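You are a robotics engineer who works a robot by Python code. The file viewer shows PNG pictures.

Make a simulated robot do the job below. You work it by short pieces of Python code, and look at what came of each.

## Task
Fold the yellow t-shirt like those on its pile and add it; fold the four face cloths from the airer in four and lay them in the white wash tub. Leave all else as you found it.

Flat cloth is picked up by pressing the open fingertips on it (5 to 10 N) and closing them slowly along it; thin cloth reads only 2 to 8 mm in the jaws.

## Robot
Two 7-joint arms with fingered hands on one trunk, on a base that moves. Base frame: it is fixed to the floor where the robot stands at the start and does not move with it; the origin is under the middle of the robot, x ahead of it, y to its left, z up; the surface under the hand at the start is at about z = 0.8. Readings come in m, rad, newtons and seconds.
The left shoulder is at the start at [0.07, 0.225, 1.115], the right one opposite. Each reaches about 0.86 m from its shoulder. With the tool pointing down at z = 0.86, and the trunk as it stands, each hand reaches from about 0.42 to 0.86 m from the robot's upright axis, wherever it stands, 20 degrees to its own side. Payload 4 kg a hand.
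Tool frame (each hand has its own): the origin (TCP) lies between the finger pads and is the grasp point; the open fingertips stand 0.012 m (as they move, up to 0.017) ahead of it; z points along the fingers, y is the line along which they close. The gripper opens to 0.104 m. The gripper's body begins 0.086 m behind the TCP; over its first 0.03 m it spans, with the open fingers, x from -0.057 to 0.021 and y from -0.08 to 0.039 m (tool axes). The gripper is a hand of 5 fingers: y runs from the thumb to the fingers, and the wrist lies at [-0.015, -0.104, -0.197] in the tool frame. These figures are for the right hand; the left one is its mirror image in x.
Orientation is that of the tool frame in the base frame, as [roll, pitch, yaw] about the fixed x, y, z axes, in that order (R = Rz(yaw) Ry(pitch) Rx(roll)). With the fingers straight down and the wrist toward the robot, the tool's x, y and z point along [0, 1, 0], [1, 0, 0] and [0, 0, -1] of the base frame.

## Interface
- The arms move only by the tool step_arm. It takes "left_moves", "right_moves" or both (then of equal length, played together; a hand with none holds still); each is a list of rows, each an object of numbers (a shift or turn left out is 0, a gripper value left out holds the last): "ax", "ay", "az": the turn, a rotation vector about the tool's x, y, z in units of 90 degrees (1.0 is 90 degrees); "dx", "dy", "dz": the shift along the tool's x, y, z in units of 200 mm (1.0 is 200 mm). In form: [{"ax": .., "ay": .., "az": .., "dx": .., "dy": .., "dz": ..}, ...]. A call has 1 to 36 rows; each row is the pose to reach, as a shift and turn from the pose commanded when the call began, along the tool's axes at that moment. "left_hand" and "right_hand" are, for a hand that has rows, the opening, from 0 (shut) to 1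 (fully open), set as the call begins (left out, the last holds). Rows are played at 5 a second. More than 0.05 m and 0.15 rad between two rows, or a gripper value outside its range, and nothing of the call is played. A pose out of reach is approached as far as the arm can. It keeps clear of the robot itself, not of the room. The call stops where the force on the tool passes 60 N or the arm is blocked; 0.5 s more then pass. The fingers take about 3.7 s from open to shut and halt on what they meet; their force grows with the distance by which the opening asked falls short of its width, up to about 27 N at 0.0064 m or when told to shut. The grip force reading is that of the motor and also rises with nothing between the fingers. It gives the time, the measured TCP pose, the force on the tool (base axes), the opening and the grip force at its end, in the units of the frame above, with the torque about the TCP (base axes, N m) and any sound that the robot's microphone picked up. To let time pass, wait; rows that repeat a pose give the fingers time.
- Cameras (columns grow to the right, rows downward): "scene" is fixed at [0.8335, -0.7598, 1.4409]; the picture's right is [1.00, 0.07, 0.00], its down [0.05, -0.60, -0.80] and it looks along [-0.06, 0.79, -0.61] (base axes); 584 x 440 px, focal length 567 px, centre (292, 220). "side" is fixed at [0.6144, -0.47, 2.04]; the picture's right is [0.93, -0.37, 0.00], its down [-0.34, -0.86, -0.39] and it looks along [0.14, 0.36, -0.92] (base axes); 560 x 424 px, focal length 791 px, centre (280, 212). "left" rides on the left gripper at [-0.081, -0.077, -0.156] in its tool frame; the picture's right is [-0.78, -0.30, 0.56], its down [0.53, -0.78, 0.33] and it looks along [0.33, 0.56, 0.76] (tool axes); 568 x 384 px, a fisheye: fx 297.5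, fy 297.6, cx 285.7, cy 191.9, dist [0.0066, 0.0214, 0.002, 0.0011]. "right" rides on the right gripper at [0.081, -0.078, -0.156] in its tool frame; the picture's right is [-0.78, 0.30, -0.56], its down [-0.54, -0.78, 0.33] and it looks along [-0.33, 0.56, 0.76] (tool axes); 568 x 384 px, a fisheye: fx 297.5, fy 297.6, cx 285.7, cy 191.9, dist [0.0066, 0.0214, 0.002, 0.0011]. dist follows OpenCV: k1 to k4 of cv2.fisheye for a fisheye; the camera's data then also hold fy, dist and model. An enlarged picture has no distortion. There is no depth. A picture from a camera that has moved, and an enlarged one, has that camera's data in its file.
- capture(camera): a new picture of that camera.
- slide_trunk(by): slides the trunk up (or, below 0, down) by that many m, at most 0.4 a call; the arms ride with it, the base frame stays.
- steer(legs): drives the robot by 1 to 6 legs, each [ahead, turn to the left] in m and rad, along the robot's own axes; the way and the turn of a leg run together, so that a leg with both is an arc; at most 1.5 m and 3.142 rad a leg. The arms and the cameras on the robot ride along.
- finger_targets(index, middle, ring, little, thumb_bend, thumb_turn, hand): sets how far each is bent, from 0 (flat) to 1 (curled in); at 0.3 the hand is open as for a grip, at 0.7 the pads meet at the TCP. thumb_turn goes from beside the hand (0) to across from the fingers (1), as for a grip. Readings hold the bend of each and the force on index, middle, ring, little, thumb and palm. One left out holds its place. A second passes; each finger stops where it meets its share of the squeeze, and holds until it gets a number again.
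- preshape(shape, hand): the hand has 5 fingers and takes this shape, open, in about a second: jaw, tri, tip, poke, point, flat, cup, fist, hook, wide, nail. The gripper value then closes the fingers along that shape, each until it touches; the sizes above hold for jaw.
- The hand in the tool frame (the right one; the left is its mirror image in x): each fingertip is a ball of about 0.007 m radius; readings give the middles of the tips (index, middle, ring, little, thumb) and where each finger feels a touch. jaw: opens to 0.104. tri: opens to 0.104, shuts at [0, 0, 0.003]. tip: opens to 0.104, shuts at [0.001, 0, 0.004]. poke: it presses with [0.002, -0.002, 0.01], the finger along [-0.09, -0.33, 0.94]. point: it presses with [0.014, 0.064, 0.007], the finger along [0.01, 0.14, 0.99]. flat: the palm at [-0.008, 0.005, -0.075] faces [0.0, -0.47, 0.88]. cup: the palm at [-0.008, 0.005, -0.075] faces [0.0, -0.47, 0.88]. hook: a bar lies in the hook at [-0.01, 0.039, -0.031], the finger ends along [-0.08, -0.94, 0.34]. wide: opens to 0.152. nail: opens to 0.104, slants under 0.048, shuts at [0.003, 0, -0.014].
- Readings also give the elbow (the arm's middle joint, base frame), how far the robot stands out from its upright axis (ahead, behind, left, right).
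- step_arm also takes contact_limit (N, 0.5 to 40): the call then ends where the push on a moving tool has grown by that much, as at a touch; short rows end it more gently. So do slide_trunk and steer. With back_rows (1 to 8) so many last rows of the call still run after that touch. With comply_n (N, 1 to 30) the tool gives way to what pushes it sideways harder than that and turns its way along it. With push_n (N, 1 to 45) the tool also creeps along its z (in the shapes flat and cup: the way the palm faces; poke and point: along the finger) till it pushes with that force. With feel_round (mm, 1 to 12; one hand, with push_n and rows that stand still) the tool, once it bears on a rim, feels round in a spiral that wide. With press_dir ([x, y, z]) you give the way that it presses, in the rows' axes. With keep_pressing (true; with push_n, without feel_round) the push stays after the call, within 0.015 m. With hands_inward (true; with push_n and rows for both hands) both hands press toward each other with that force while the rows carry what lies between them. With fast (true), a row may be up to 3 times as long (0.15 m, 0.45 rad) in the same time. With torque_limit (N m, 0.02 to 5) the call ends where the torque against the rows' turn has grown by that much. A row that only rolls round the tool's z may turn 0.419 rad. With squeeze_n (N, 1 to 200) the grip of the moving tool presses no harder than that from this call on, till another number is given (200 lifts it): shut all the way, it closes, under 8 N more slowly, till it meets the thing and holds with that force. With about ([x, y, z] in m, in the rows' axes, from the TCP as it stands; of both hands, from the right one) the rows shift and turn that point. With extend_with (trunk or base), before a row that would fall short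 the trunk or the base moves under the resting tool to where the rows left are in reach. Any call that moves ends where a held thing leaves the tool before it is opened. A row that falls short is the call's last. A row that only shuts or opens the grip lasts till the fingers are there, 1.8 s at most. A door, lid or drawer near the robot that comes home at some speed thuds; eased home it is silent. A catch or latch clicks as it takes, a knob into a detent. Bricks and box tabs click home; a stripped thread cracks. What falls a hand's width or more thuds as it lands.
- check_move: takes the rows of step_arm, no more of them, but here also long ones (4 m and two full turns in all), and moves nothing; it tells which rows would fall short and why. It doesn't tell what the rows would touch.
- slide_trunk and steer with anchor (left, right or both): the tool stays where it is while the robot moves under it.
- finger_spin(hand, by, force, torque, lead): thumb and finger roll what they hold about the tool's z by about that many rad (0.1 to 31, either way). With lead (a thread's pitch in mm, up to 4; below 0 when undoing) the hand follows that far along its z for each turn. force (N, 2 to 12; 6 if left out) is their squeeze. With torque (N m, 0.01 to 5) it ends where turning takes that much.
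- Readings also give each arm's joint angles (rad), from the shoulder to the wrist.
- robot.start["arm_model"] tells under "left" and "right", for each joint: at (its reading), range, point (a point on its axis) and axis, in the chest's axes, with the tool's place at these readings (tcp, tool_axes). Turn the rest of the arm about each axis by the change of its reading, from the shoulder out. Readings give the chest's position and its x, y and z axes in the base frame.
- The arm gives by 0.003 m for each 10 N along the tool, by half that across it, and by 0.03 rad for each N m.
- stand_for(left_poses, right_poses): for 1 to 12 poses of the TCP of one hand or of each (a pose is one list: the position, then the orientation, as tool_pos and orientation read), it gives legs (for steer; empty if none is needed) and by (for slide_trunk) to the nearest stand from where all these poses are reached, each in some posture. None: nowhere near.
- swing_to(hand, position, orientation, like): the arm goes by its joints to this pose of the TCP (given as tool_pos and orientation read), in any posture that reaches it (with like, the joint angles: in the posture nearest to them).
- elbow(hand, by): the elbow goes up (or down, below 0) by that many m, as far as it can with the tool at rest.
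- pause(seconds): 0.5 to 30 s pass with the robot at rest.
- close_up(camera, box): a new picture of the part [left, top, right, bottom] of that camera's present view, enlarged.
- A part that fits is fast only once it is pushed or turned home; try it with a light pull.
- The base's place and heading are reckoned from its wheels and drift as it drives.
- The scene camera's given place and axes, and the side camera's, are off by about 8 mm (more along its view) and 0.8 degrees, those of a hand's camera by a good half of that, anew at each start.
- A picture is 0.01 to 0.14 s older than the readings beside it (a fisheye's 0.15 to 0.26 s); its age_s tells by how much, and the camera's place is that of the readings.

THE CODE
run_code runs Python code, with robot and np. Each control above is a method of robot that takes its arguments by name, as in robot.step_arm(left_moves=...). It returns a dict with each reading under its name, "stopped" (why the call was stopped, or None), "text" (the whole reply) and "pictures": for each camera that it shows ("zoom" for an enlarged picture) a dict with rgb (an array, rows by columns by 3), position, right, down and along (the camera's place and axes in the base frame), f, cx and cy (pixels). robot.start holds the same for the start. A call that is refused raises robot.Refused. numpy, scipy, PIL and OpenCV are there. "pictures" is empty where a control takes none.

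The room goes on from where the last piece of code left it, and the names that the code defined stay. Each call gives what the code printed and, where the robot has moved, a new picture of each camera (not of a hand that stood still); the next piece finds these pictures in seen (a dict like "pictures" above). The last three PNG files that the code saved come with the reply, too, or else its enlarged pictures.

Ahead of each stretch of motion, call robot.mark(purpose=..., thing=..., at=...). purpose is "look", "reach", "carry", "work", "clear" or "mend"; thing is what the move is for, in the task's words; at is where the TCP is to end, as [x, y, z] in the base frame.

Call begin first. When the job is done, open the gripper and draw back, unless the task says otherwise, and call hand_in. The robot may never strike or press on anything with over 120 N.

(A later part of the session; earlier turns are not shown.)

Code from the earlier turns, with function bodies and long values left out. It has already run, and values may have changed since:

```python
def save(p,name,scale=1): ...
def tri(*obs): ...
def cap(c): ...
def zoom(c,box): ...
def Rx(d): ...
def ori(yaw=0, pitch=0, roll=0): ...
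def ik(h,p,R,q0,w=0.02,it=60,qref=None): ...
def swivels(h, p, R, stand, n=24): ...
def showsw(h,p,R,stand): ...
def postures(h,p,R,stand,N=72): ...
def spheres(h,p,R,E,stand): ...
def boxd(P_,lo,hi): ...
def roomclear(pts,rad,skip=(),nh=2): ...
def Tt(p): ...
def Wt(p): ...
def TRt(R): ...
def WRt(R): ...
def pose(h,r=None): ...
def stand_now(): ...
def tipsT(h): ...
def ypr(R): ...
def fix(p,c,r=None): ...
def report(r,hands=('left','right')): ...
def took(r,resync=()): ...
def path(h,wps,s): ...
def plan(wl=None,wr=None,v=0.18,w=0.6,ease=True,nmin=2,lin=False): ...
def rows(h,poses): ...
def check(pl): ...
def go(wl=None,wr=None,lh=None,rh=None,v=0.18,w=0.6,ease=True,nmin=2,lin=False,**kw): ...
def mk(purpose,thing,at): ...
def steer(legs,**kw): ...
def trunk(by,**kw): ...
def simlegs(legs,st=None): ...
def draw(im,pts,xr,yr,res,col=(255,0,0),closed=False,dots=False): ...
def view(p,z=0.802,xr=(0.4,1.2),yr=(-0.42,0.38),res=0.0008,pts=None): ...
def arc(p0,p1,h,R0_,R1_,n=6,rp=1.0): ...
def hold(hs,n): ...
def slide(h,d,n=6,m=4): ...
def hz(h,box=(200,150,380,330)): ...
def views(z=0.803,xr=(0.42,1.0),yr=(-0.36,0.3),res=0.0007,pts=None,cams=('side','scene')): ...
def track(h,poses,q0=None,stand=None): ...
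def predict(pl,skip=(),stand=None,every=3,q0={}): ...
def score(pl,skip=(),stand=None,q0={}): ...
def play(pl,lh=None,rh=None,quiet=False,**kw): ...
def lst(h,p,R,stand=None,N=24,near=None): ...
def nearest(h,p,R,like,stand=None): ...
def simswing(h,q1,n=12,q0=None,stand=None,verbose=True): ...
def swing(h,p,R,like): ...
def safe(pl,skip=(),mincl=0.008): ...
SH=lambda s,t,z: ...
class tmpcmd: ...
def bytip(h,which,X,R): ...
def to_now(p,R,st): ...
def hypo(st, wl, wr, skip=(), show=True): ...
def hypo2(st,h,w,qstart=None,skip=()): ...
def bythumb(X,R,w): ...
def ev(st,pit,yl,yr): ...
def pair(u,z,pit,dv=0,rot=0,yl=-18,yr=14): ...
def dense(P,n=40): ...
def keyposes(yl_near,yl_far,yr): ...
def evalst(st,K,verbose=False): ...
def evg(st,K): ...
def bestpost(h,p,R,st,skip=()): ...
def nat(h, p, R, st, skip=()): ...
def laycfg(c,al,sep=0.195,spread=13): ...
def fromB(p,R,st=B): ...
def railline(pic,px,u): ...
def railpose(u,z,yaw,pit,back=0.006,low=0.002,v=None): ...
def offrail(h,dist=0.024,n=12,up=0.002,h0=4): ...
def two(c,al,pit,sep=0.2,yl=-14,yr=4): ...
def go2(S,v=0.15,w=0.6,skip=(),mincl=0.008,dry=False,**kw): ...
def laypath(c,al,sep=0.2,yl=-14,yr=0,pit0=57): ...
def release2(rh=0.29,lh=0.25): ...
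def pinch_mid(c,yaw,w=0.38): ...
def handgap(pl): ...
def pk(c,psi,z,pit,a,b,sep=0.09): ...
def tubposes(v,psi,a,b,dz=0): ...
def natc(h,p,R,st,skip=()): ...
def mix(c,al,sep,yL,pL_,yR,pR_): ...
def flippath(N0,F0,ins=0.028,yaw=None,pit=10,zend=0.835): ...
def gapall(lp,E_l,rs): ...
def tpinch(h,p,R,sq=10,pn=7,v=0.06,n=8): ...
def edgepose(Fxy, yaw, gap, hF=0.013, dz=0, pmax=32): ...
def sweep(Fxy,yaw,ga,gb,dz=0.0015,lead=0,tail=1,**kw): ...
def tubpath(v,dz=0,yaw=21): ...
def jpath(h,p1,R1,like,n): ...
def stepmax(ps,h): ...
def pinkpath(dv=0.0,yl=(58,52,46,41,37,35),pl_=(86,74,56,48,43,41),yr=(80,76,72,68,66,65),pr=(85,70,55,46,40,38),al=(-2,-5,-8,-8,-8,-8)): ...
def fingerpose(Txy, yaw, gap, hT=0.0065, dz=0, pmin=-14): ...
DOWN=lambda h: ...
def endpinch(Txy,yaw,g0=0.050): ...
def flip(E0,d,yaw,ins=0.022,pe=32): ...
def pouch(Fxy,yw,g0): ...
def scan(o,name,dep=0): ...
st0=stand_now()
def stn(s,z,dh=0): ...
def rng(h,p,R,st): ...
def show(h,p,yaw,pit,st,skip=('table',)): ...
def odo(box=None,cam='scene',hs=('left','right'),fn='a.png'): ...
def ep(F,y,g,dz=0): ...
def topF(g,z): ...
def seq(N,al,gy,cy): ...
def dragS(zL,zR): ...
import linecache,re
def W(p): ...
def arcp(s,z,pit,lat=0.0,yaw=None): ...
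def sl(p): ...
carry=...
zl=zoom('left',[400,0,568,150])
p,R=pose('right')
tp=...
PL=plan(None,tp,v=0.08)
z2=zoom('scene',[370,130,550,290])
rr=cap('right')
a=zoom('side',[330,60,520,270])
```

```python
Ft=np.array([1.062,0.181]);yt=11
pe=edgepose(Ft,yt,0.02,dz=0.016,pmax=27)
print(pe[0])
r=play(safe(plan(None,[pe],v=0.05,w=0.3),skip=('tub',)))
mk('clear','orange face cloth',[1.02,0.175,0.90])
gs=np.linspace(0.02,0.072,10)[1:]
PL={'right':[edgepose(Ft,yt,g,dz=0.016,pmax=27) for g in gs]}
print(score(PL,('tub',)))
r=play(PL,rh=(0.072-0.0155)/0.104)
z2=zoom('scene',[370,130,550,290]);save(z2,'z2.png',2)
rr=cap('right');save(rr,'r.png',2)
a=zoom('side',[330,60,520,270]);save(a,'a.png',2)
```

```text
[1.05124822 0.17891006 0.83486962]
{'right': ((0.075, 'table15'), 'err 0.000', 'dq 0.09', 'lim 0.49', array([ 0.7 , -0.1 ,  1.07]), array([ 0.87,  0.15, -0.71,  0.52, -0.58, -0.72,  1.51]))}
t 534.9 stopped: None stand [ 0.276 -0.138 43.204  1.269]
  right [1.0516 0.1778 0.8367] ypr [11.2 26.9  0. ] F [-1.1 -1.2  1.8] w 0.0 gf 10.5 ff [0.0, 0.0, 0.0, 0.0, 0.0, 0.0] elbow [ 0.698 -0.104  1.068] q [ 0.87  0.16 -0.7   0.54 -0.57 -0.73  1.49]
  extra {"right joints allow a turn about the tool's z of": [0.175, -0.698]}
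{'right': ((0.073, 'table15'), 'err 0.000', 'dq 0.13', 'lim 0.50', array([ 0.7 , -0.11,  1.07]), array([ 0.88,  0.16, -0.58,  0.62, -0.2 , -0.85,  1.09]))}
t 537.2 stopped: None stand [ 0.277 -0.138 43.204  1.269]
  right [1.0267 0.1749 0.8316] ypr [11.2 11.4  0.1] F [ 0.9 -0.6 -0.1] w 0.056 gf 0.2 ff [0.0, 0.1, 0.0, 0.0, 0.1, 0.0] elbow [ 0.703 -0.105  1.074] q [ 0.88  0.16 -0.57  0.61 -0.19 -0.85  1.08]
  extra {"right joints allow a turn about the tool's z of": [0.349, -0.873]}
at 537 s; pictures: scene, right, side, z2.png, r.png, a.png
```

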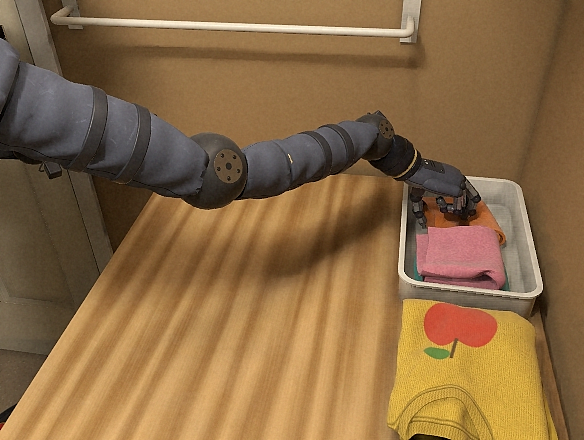

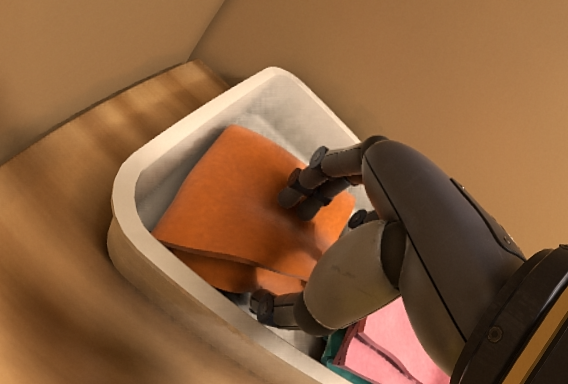

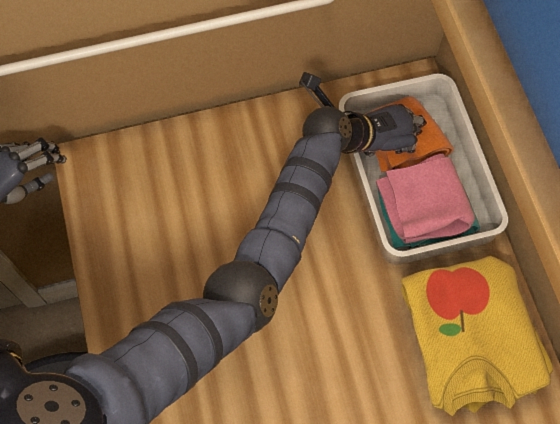

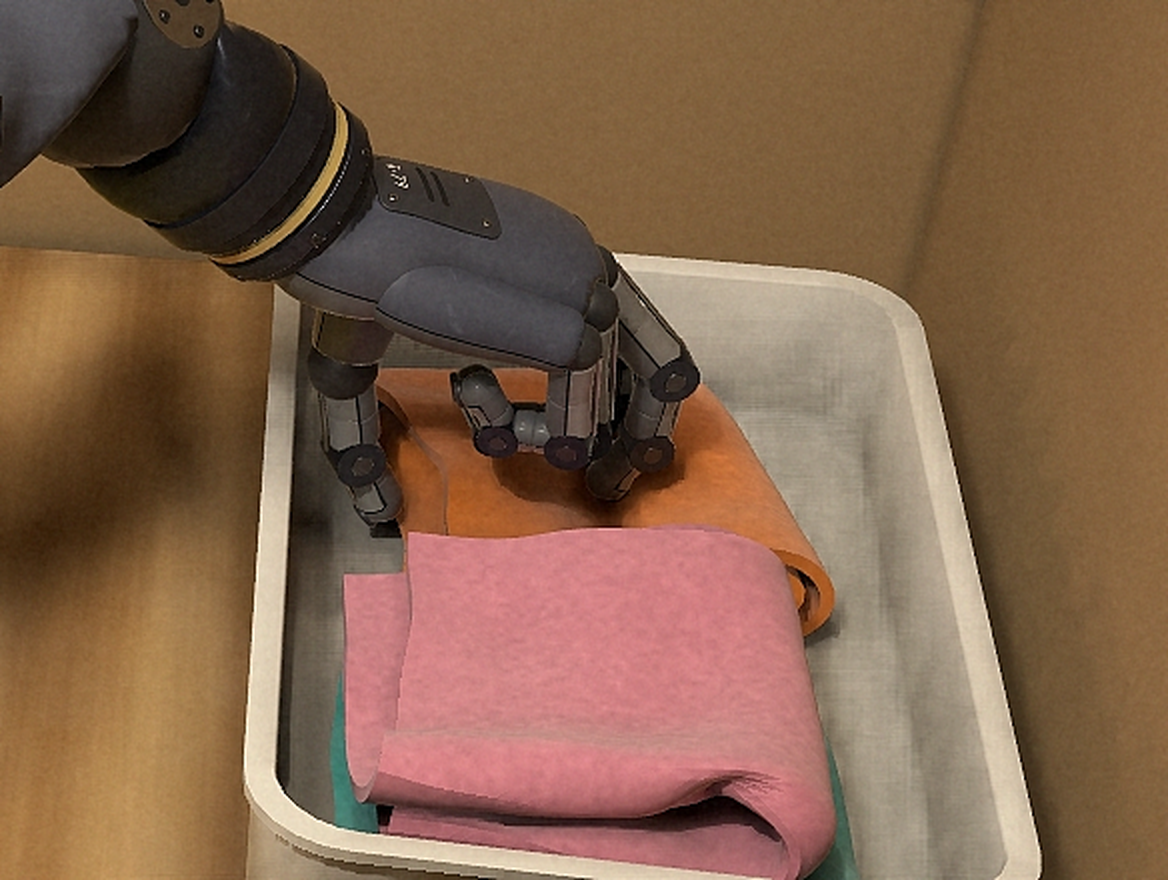

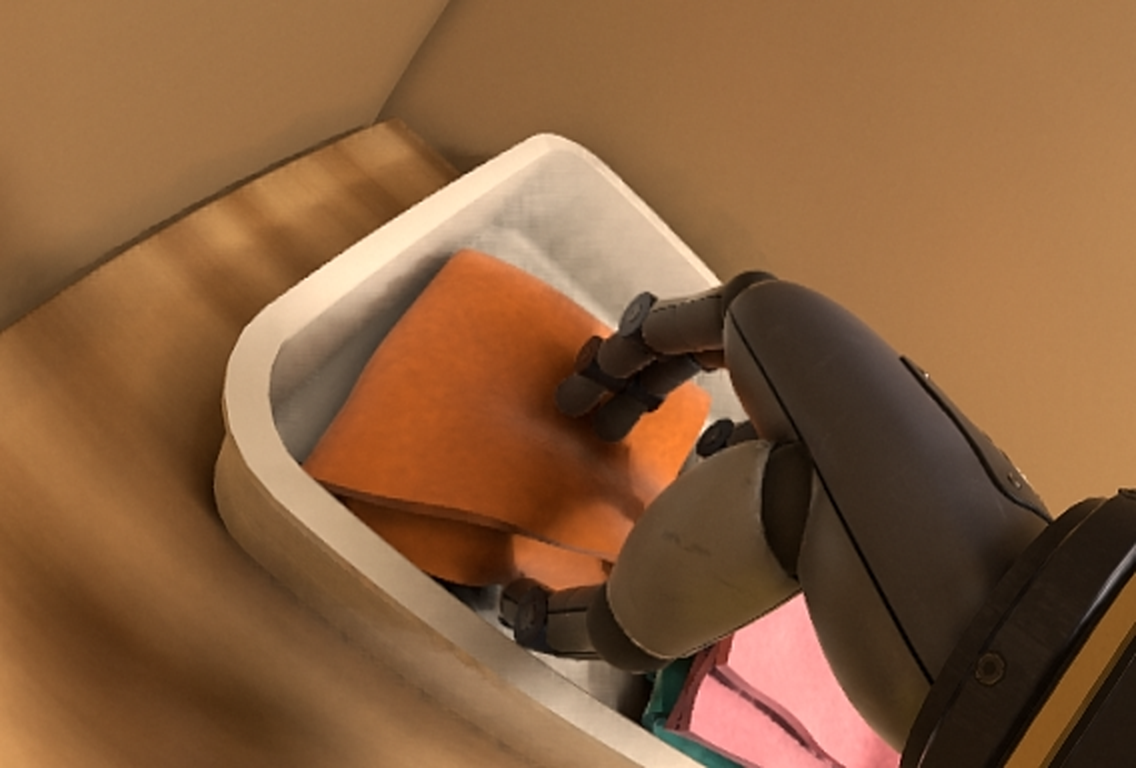

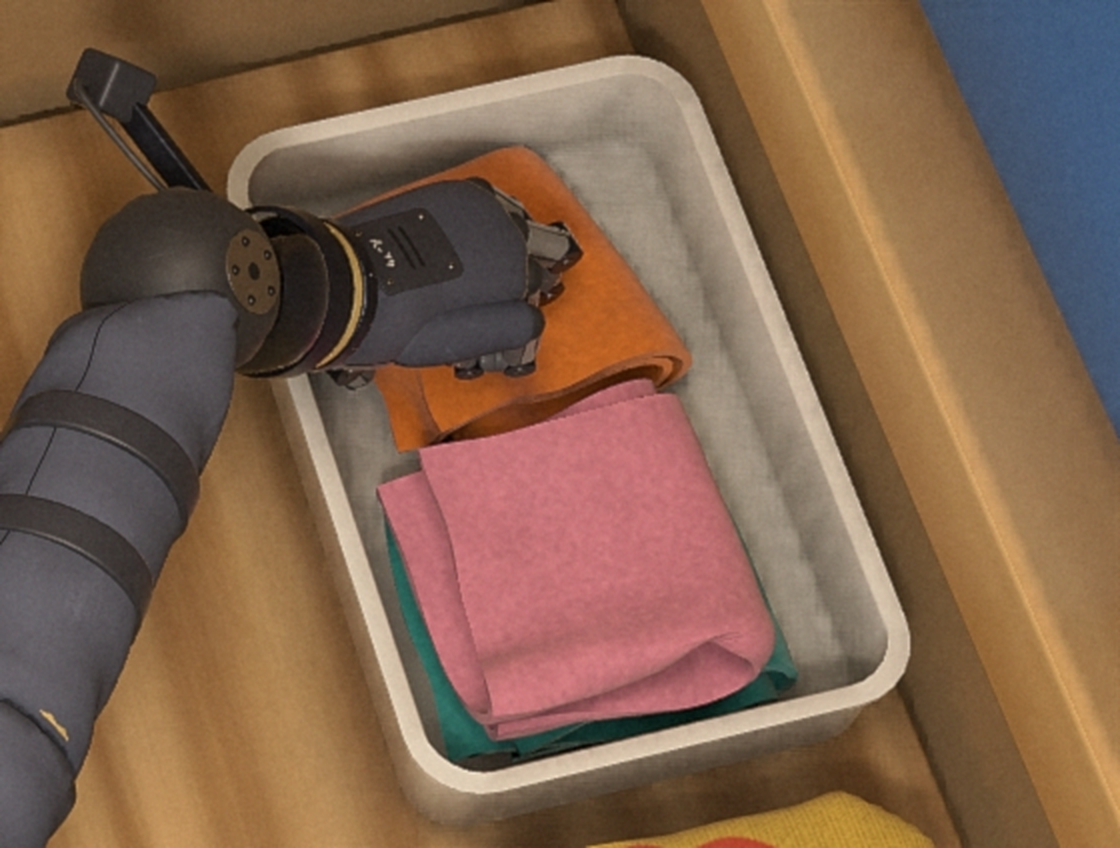

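```python
p,R=pose('right')
PL=plan(None,[(p+[-0.004,-0.002,0.035],ori(13,13)),(np.array([1.005,0.160,0.925]),ori(22,18)),(np.array([0.93,0.09,0.975]),ori(40,28))],v=0.13)
mk('clear','orange face cloth',[0.93,0.09,0.975])
r=play(safe(PL,skip=('tub',)))
z2=zoom('scene',[390,160,550,290]);save(z2,'z2.png',2)
rr=cap('right');save(rr,'r.png',2)
a=zoom('side',[330,60,520,270]);save(a,'a.png',2)
```

```text
{'right': ((0.073, 'rail16'), 'err 0.000', 'dq 0.18', 'lim 0.57', array([ 0.71, -0.33,  1.04]), array([ 0.38,  0.72, -0.48,  1.85,  0.1 , -0.9 ,  0.79]))}
t 539.7 stopped: None stand [ 0.277 -0.138 43.207  1.269]
  right [0.93   0.0894 0.9745] ypr [40.1 27.8  0. ] F [-0.3  1.5 -1.9] w 0.0566 gf 0.0 ff [0.1, 0.1, 0.0, 0.0, 0.0, 0.0] elbow [ 0.712 -0.334  1.046] q [ 0.4   0.74 -0.52  1.85  0.1  -0.9   0.83]
  extra {"right joints allow a turn about the tool's z of": [3.665, -0.873]}
at 540 s; pictures: scene, right, side, z2.png, r.png, a.png
```

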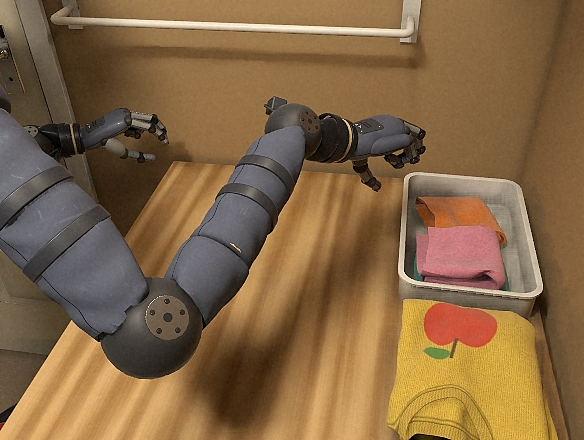

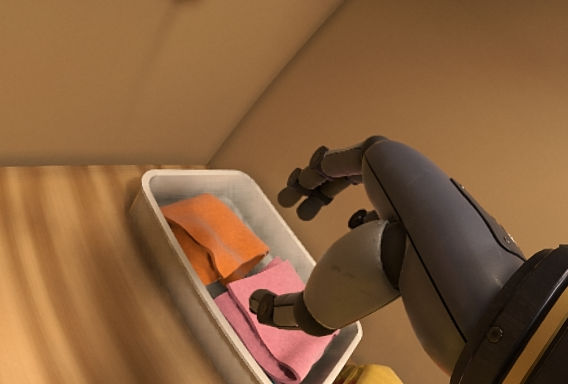

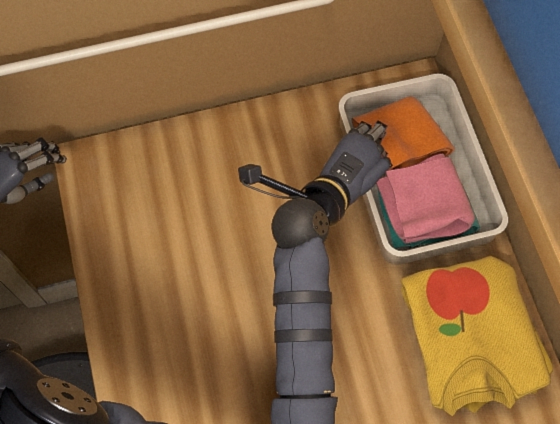

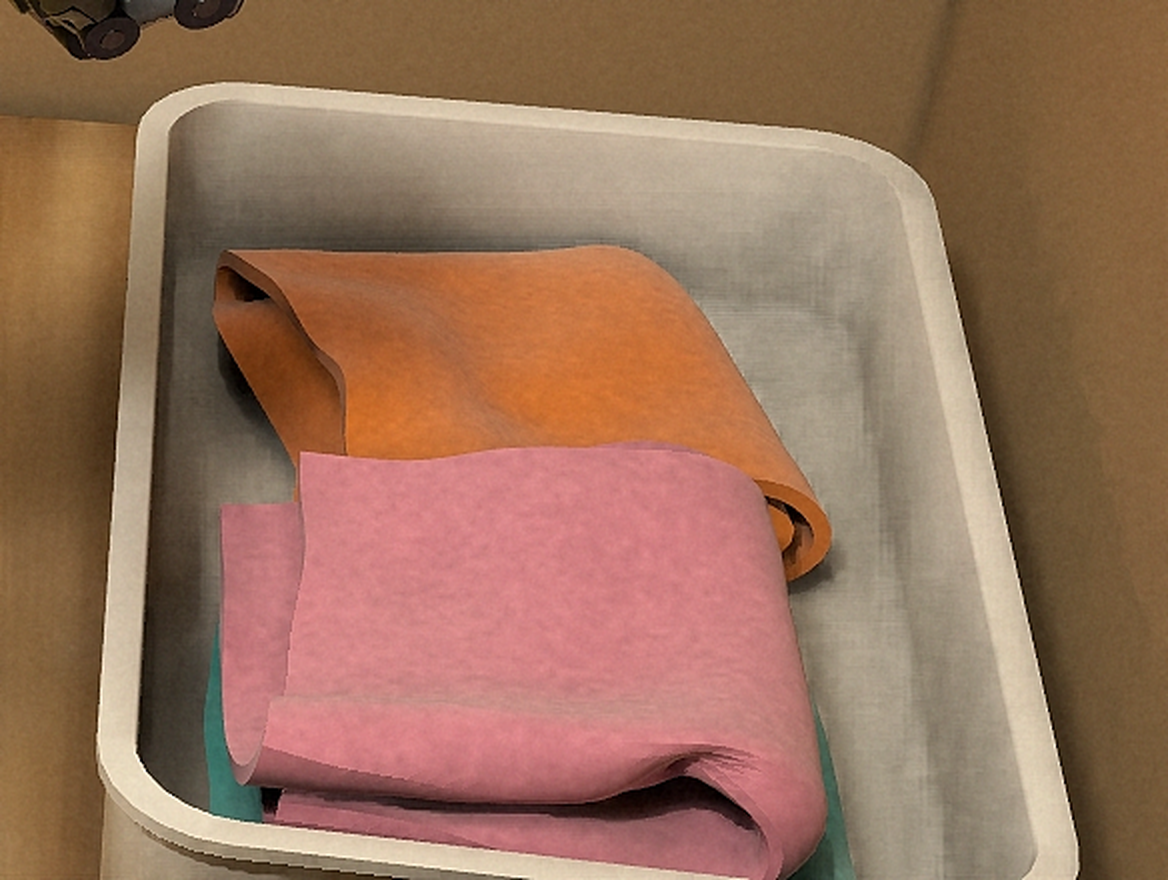

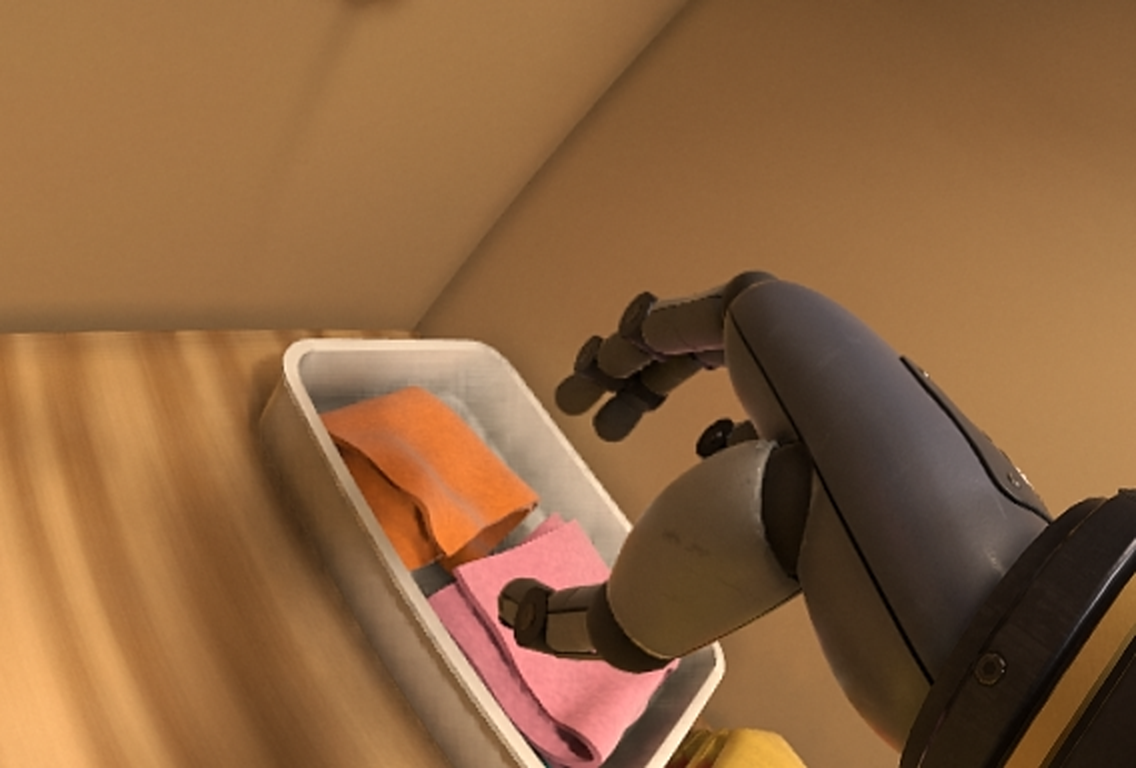

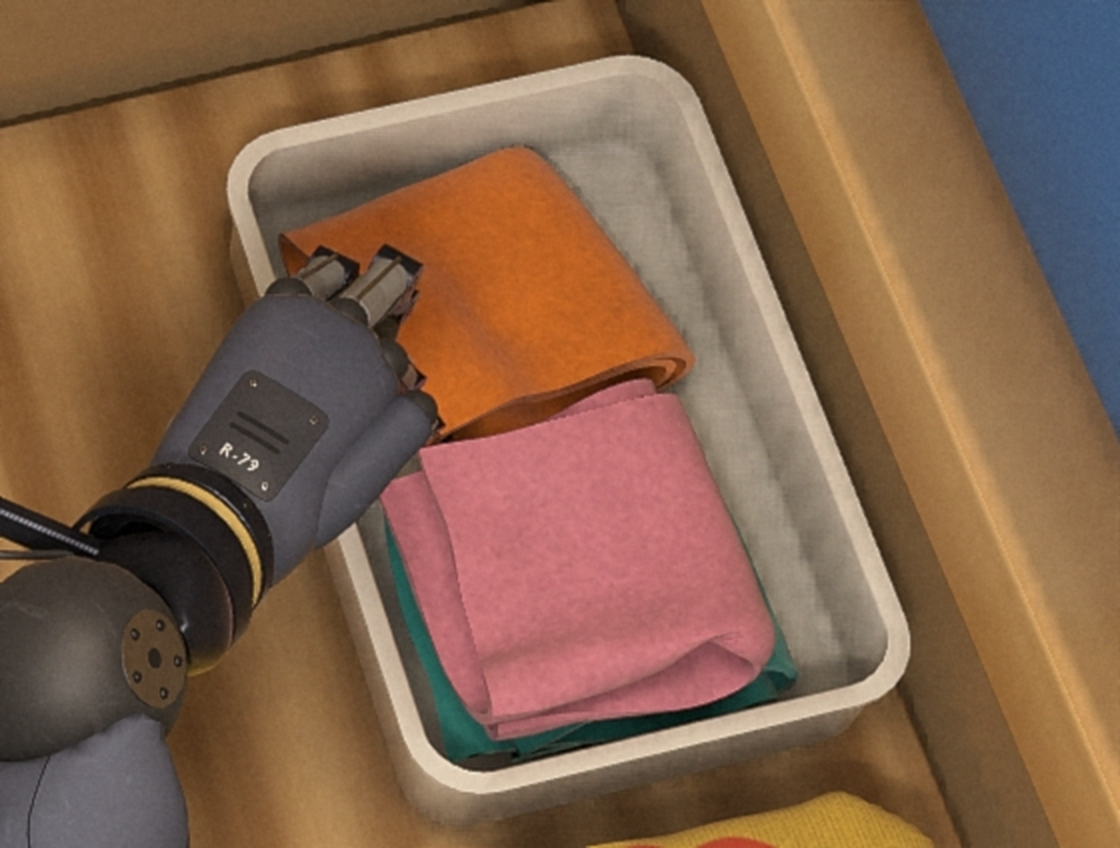

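```python
zr=zoom('right',[145,175,295,305]);save(zr,'zr.png',2)
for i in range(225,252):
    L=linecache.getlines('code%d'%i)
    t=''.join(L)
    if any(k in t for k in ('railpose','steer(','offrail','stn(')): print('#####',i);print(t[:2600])
```

```text
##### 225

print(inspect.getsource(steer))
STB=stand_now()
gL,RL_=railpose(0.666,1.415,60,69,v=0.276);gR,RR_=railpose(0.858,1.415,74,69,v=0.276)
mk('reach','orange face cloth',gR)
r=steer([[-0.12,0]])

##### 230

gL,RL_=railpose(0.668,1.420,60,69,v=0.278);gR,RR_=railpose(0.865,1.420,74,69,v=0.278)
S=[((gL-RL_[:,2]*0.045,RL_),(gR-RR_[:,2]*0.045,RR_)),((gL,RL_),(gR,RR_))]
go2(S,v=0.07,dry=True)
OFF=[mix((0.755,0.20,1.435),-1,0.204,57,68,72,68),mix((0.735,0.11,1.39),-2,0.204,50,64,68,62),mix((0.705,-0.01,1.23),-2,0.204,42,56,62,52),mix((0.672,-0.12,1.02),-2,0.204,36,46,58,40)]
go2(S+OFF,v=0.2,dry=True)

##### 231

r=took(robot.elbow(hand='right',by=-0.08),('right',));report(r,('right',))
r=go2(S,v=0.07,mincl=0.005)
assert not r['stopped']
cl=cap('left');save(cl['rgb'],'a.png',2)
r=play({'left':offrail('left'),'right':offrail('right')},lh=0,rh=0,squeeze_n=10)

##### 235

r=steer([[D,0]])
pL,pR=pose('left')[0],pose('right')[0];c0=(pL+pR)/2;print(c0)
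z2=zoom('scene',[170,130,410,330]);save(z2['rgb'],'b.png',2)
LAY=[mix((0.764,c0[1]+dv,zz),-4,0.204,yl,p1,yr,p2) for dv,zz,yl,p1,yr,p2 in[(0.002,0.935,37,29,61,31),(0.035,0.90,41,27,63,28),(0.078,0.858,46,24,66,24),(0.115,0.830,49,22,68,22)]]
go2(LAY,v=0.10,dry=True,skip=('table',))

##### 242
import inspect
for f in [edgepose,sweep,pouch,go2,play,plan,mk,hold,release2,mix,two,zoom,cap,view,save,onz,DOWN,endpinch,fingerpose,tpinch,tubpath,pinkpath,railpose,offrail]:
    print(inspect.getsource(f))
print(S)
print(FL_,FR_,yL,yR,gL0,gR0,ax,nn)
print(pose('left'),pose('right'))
at 540 s; pictures: zr.png
```

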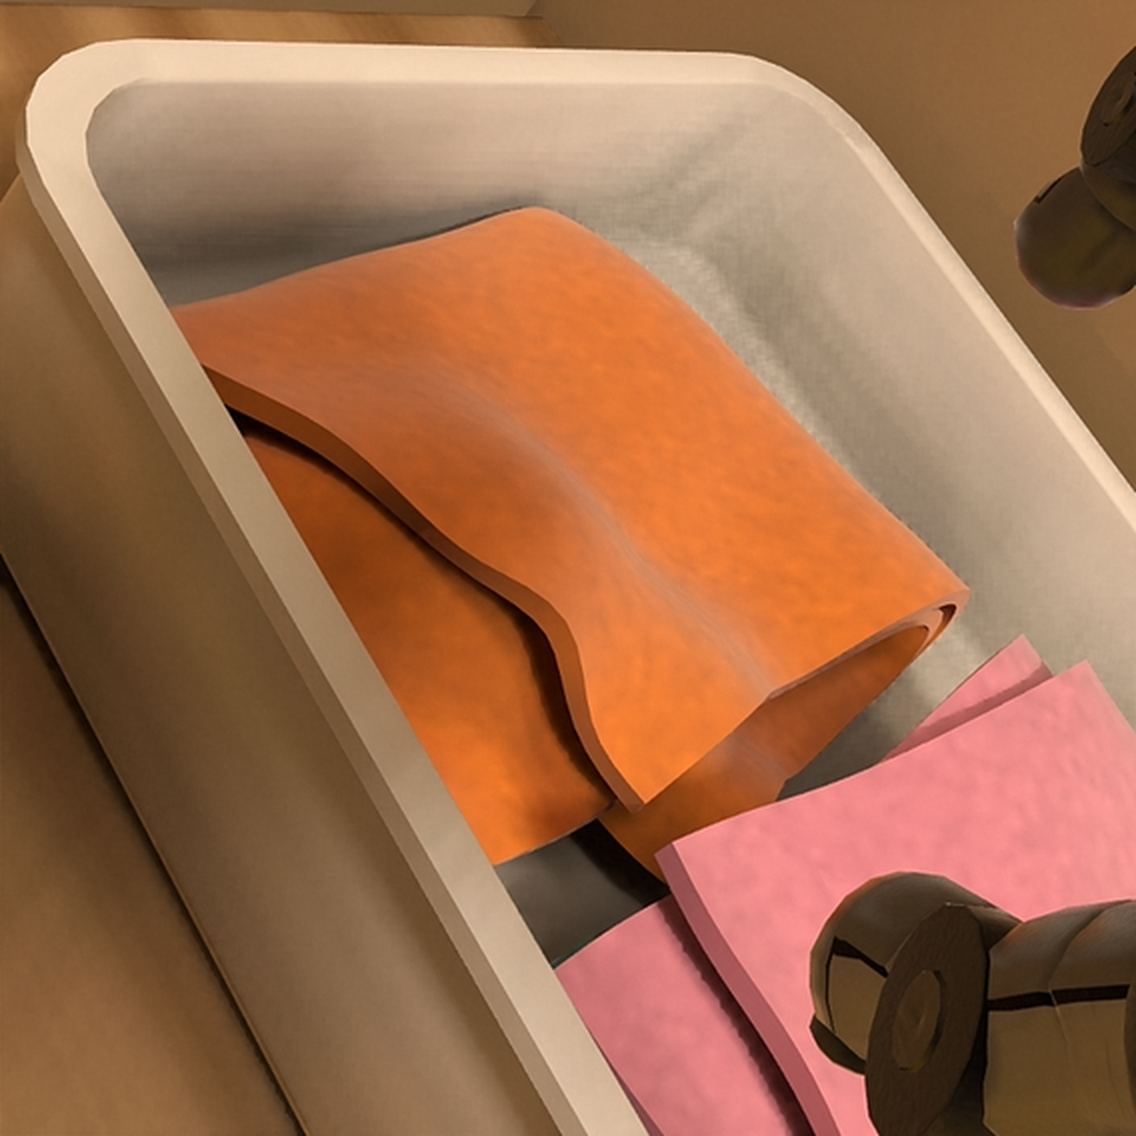

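```python
print(st0,stand_now())
for s in (-0.15,-0.18,-0.21,-0.24):
    for pit in (66,78):
        for yl,yr in((62,78),(56,72)):
            st=stn(s,1.27);gL,RL_=railpose(0.369,1.42,yl,pit,v=0.278);gR,RR_=railpose(0.568,1.42,yr,pit,v=0.278)
            a=natc('left',gL,RL_,st,('rail2',));b=natc('right',gR,RR_,st,('rail2',))
            a2=natc('left',gL-RL_[:,2]*0.07,RL_,st,('rail2',));b2=natc('right',gR-RR_[:,2]*0.07,RR_,st,('rail2',))
            f=lambda o:None if o is None else (float(o[0]),o[1],o[3].tolist())
            print(s,pit,yl,yr,'L',f(a),'| pre',None if a2 is None else float(a2[0]),'R',f(b),'| pre',None if b2 is None else float(b2[0]))
```

```text
(np.float64(0.26505004380826996), np.float64(-0.1484960749556505), np.float64(43.45710556194933), np.float64(1.2701)) (np.float64(0.2768754849574975), np.float64(-0.1381245301514202), np.float64(43.2072920703315), np.float64(1.2687))
-0.15 66 62 78 L (0.11, (0.049, 'rail5'), [1.0, 0.1, -0.2, 2.4, -0.4, -1.7, 0.1]) | pre 0.01 R (0.5, (0.108, 'wall15'), [1.3, 0.1, -0.7, 1.6, 0.2, -0.8, 0.6]) | pre 0.51
-0.15 66 56 72 L (0.08, (0.049, 'handle5'), [1.0, 0.1, -0.1, 2.4, -0.3, -1.6, 0.1]) | pre None R (0.49, (0.108, 'wall15'), [1.3, 0.1, -0.8, 1.6, 0.1, -0.9, 0.8]) | pre 0.48
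-0.15 78 62 78 L (0.06, (0.057, 'handle5'), [0.8, 0.1, -0.2, 2.5, -0.5, -1.3, 0.2]) | pre None R (0.51, (0.116, 'wall15'), [1.2, 0.1, -0.7, 1.6, -0.1, -0.5, 0.9]) | pre 0.47
-0.15 78 56 72 L (0.04, (0.06, 'handle5'), [0.8, 0.1, -0.1, 2.5, -0.3, -1.3, 0.1]) | pre None R (0.5, (0.115, 'wall15'), [1.2, 0.1, -0.8, 1.6, -0.3, -0.7, 1.0]) | pre 0.51
-0.18 66 62 78 L (0.2, (0.062, 'handle5'), [1.0, 0.1, -0.2, 2.3, -0.4, -1.6, 0.2]) | pre 0.09 R (0.48, (0.108, 'wall15'), [1.3, 0.1, -0.7, 1.5, 0.3, -0.7, 0.6]) | pre 0.5
-0.18 66 56 72 L (0.17, (0.061, 'handle5'), [1.0, 0.1, -0.1, 2.3, -0.2, -1.5, 0.1]) | pre 0.06 R (0.51, (0.108, 'wall15'), [1.4, 0.1, -0.9, 1.5, 0.1, -0.8, 0.8]) | pre 0.48
-0.18 78 62 78 L (0.16, (0.076, 'handle5'), [0.8, 0.1, -0.2, 2.4, -0.5, -1.2, 0.2]) | pre None R (0.48, (0.116, 'wall15'), [1.2, 0.1, -0.7, 1.5, -0.1, -0.5, 0.8]) | pre 0.52
-0.18 78 56 72 L (0.13, (0.08, 'handle5'), [0.8, 0.1, -0.1, 2.4, -0.3, -1.2, 0.2]) | pre None R (0.48, (0.115, 'wall15'), [1.2, 0.1, -0.8, 1.5, -0.3, -0.6, 1.0]) | pre 0.51
-0.21 66 62 78 L (0.29, (0.079, 'handle5'), [1.0, 0.1, -0.2, 2.2, -0.4, -1.5, 0.2]) | pre 0.17 R (0.49, (0.108, 'wall15'), [1.4, 0.1, -0.8, 1.3, 0.3, -0.6, 0.6]) | pre 0.49
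-0.21 66 56 72 L (0.27, (0.08, 'handle5'), [1.0, 0.1, -0.1, 2.2, -0.3, -1.4, 0.1]) | pre 0.14 R (0.49, (0.108, 'wall15'), [1.4, 0.1, -0.8, 1.4, 0.1, -0.7, 0.8]) | pre 0.52
-0.21 78 62 78 L (0.26, (0.094, 'handle5'), [0.8, 0.1, -0.2, 2.3, -0.5, -1.2, 0.3]) | pre 0.08 R (0.5, (0.116, 'wall15'), [1.3, 0.1, -0.8, 1.4, -0.1, -0.4, 1.0]) | pre 0.51
-0.21 78 56 72 L (0.23, (0.091, 'wall15'), [0.8, 0.1, -0.1, 2.3, -0.3, -1.1, 0.2]) | pre 0.04 R (0.49, (0.115, 'wall15'), [1.3, 0.1, -0.9, 1.4, -0.3, -0.5, 1.2]) | pre 0.5
-0.24 66 62 78 L (0.39, (0.09, 'wall15'), [1.0, 0.1, -0.2, 2.1, -0.4, -1.4, 0.2]) | pre 0.26 R (0.49, (0.108, 'wall15'), [1.4, 0.1, -0.8, 1.2, 0.4, -0.5, 0.6]) | pre 0.52
-0.24 66 56 72 L (0.37, (0.085, 'wall15'), [1.0, 0.1, -0.1, 2.1, -0.3, -1.3, 0.2]) | pre 0.22 R (0.51, (0.108, 'wall15'), [1.5, 0.1, -1.0, 1.2, 0.1, -0.6, 1.0]) | pre 0.5
-0.24 78 62 78 L (0.36, (0.097, 'wall15'), [0.8, 0.1, -0.2, 2.2, -0.5, -1.1, 0.3]) | pre 0.17 R (0.49, (0.116, 'wall15'), [1.4, 0.1, -0.9, 1.2, -0.3, -0.3, 1.2]) | pre 0.49
-0.24 78 56 72 L (0.33, (0.091, 'wall15'), [0.8, 0.1, -0.1, 2.2, -0.3, -1.0, 0.2]) | pre 0.13 R (0.49, (0.115, 'wall15'), [1.4, 0.1, -0.9, 1.2, -0.4, -0.4, 1.3]) | pre 0.48
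at 540 s; pictures: none, as the robot has not moved
```

```python
STC=stand_now()
gL,RL_=railpose(0.369,1.42,62,70,v=0.278);gR,RR_=railpose(0.568,1.42,76,70,v=0.278)
mk('reach','purple face cloth',gR)
r=steer([[-0.232,0]])
```

```text
t 541.9 stopped: None stand [ 0.106 -0.297 43.269  1.269]
  left [0.2973 0.0869 0.8851] ypr [30.1 50.   0. ] F [-1.8  1.1 -0.3] w 0.0317 gf 0.0 ff [0.0, 0.1, 0.1, 0.0, 0.0, 0.0] elbow [-0.197 -0.051  1.008] q [-0.5   0.54 -0.45  2.08 -1.66 -0.42  1.91]
  right [ 0.7599 -0.0683  0.9752] ypr [39.9 27.8  0. ] F [-2.1  0.4 -1. ] w 0.0566 gf 0.1 ff [0.1, 0.1, 0.0, 0.1, 0.0, 0.0] elbow [ 0.544 -0.492  1.046] q [ 0.4   0.74 -0.52  1.85  0.1  -0.91  0.83]
at 542 s; pictures: scene, right, left, side
```

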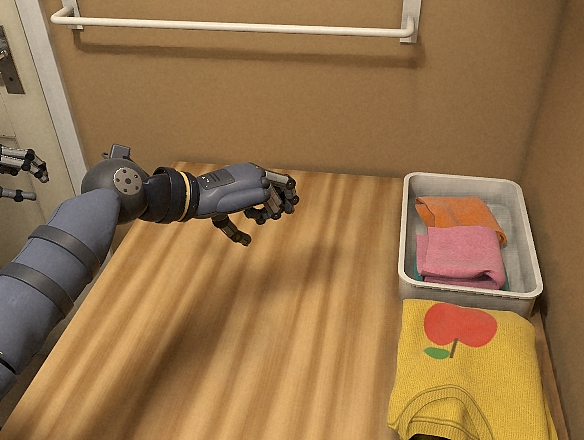

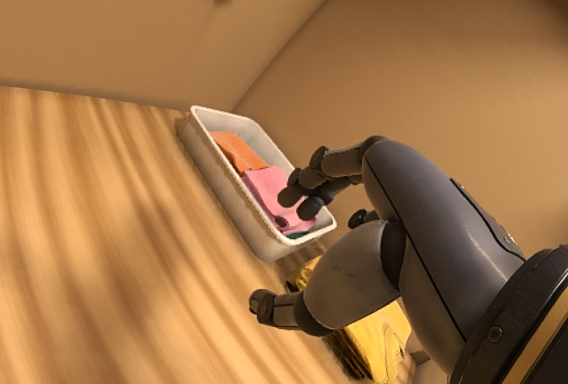

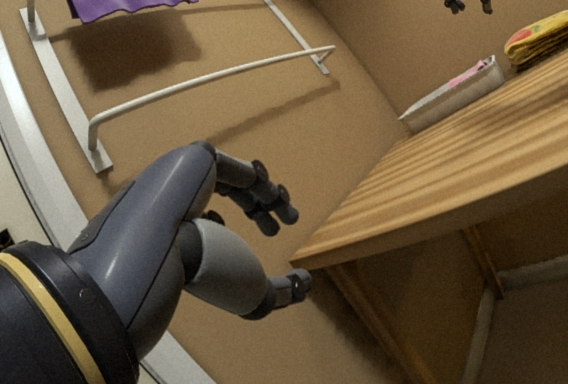

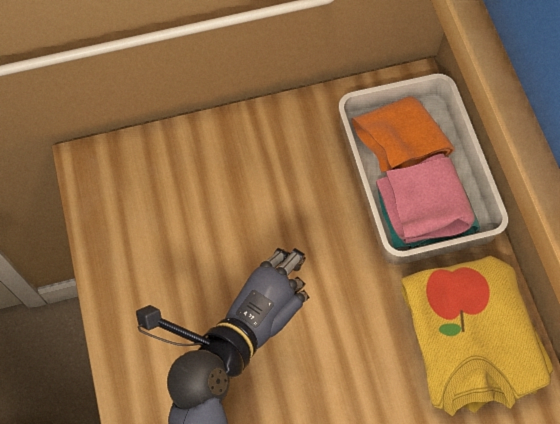

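```python
odo(hs=('right',),fn='a.png')
zl=zoom('left',[50,0,220,60]);save(zl,'zl.png',2)
preL=gL-RL_[:,2]*0.06;preR=gR-RR_[:,2]*0.06
wl=[(np.array([0.325,0.10,1.0]),ori(40,66)),(np.array([0.335,0.14,1.20]),ori(53,82)),(np.array([0.335,0.19,1.385]),ori(60,75)),(preL,RL_)]
wr=[(np.array([0.70,-0.02,1.07]),ori(52,42)),(np.array([0.62,0.06,1.23]),ori(64,60)),(np.array([0.56,0.165,1.39]),ori(73,69)),(preR,RR_)]
pl=plan(wl,wr,v=0.22,w=0.7);print(len(pl['left']),handgap(pl));predict(pl,every=2);check(pl)
```

```text
16 0.057
left 1 [0.308 0.09  0.918] elbow [-0.19 -0.06  1.  ] q [-0.49  0.49 -0.46  2.12 -1.69 -0.46  1.87] err 0.0 0.0 (0.166, 'handle15')
left 3 [0.325 0.1   1.001] elbow [-0.16 -0.08  0.98] q [-0.45  0.39 -0.48  2.22 -1.78 -0.56  1.8 ] err 0.0 0.0 (0.169, 'handle15')
left 5 [0.331 0.115 1.088] elbow [-0.12 -0.11  0.96] q [-0.39  0.24 -0.43  2.36 -1.66 -0.51  1.5 ] err 0.0 0.0 (0.161, 'rail15')
left 7 [0.335 0.134 1.175] elbow [-0.06 -0.11  0.95] q [-0.25  0.1  -0.41  2.45 -1.45 -0.5   1.15] err 0.0 0.0 (0.162, 'rail15')
left 9 [0.335 0.153 1.259] elbow [ 0.03 -0.06  0.94] q [ 0.05  0.03 -0.44  2.5  -1.07 -0.7   0.65] err 0.011 0.03 (0.127, 'rail215')
left 11 [0.335 0.175 1.342] elbow [0.15 0.   0.98] q [ 0.47 -0.08 -0.39  2.5  -0.77 -1.08  0.23] err 0.015 0.03 (0.108, 'rail215')
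left 13 [0.337 0.205 1.415] elbow [0.22 0.05 1.07] q [ 0.84 -0.14 -0.24  2.43 -0.57 -1.39 -0.  ] err 0.0 0.0 (0.078, 'rail215')
left 15 [0.34  0.223 1.441] elbow [0.24 0.07 1.1 ] q [ 0.97 -0.15 -0.18  2.34 -0.55 -1.46 -0.04] err 0.0 0.0 (0.067, 'rail215')
right 1 [ 0.742 -0.054  1.003] elbow [ 0.54 -0.49  1.05] q [ 0.4   0.75 -0.52  1.92  0.08 -0.88  0.83] err 0.0 0.0 (0.059, 'scoop5')
right 3 [ 0.699 -0.019  1.071] elbow [ 0.55 -0.49  1.05] q [ 0.43  0.74 -0.52  2.04  0.05 -0.8   0.81] err 0.0 0.0 (0.058, 'scoop5')
right 5 [0.662 0.014 1.14 ] elbow [ 0.55 -0.46  1.05] q [ 0.52  0.67 -0.54  2.11  0.04 -0.81  0.79] err 0.0 0.0 (0.057, 'scoop5')
right 7 [0.629 0.049 1.209] elbow [ 0.56 -0.41  1.06] q [ 0.65  0.59 -0.57  2.13  0.04 -0.8   0.76] err 0.0 0.0 (0.074, 'scoop5')
right 9 [0.598 0.089 1.28 ] elbow [ 0.58 -0.36  1.08] q [ 0.83  0.47 -0.62  2.07  0.08 -0.83  0.73] err 0.0 0.0 (0.121, 'counter5')
right 11 [0.57  0.135 1.352] elbow [ 0.58 -0.29  1.12] q [ 1.03  0.34 -0.66  1.95  0.13 -0.83  0.7 ] err 0.0 0.0 (0.162, 'rail215')
right 13 [0.555 0.191 1.417] elbow [ 0.57 -0.24  1.17] q [ 1.22  0.2  -0.69  1.71  0.19 -0.74  0.67] err 0.0 0.0 (0.11, 'rail215')
right 15 [0.553 0.217 1.441] elbow [ 0.57 -0.22  1.2 ] q [ 1.3   0.15 -0.71  1.58  0.23 -0.69  0.65] err 0.0 0.0 (0.089, 'rail215')
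16 rows: left hand would fall short: row 10, 11, 12, 13, 14, 15, 16 (row 10: joint 4 at its end (1 is at the shoulder); short by 0.03 m and 0.035 rad; another posture of the arm reaches the last pose; with extend_with the robot looks for a place from which the rows are in reach)
left fingertips at the last pose, as now bent (base frame): [[0.377, 0.189, 1.46], [0.363, 0.199, 1.461], [0.312, 0.153, 1.453], [0.299, 0.154, 1.454], [0.361, 0.18, 1.418]]
right fingertips at the last pose, as now bent (base frame): [[0.571, 0.173, 1.473], [0.588, 0.166, 1.472], [0.579, 0.095, 1.453], [0.587, 0.085, 1.454], [0.571, 0.146, 1.405]]
at 542 s; pictures: scene, side, a.png, zl.png
```

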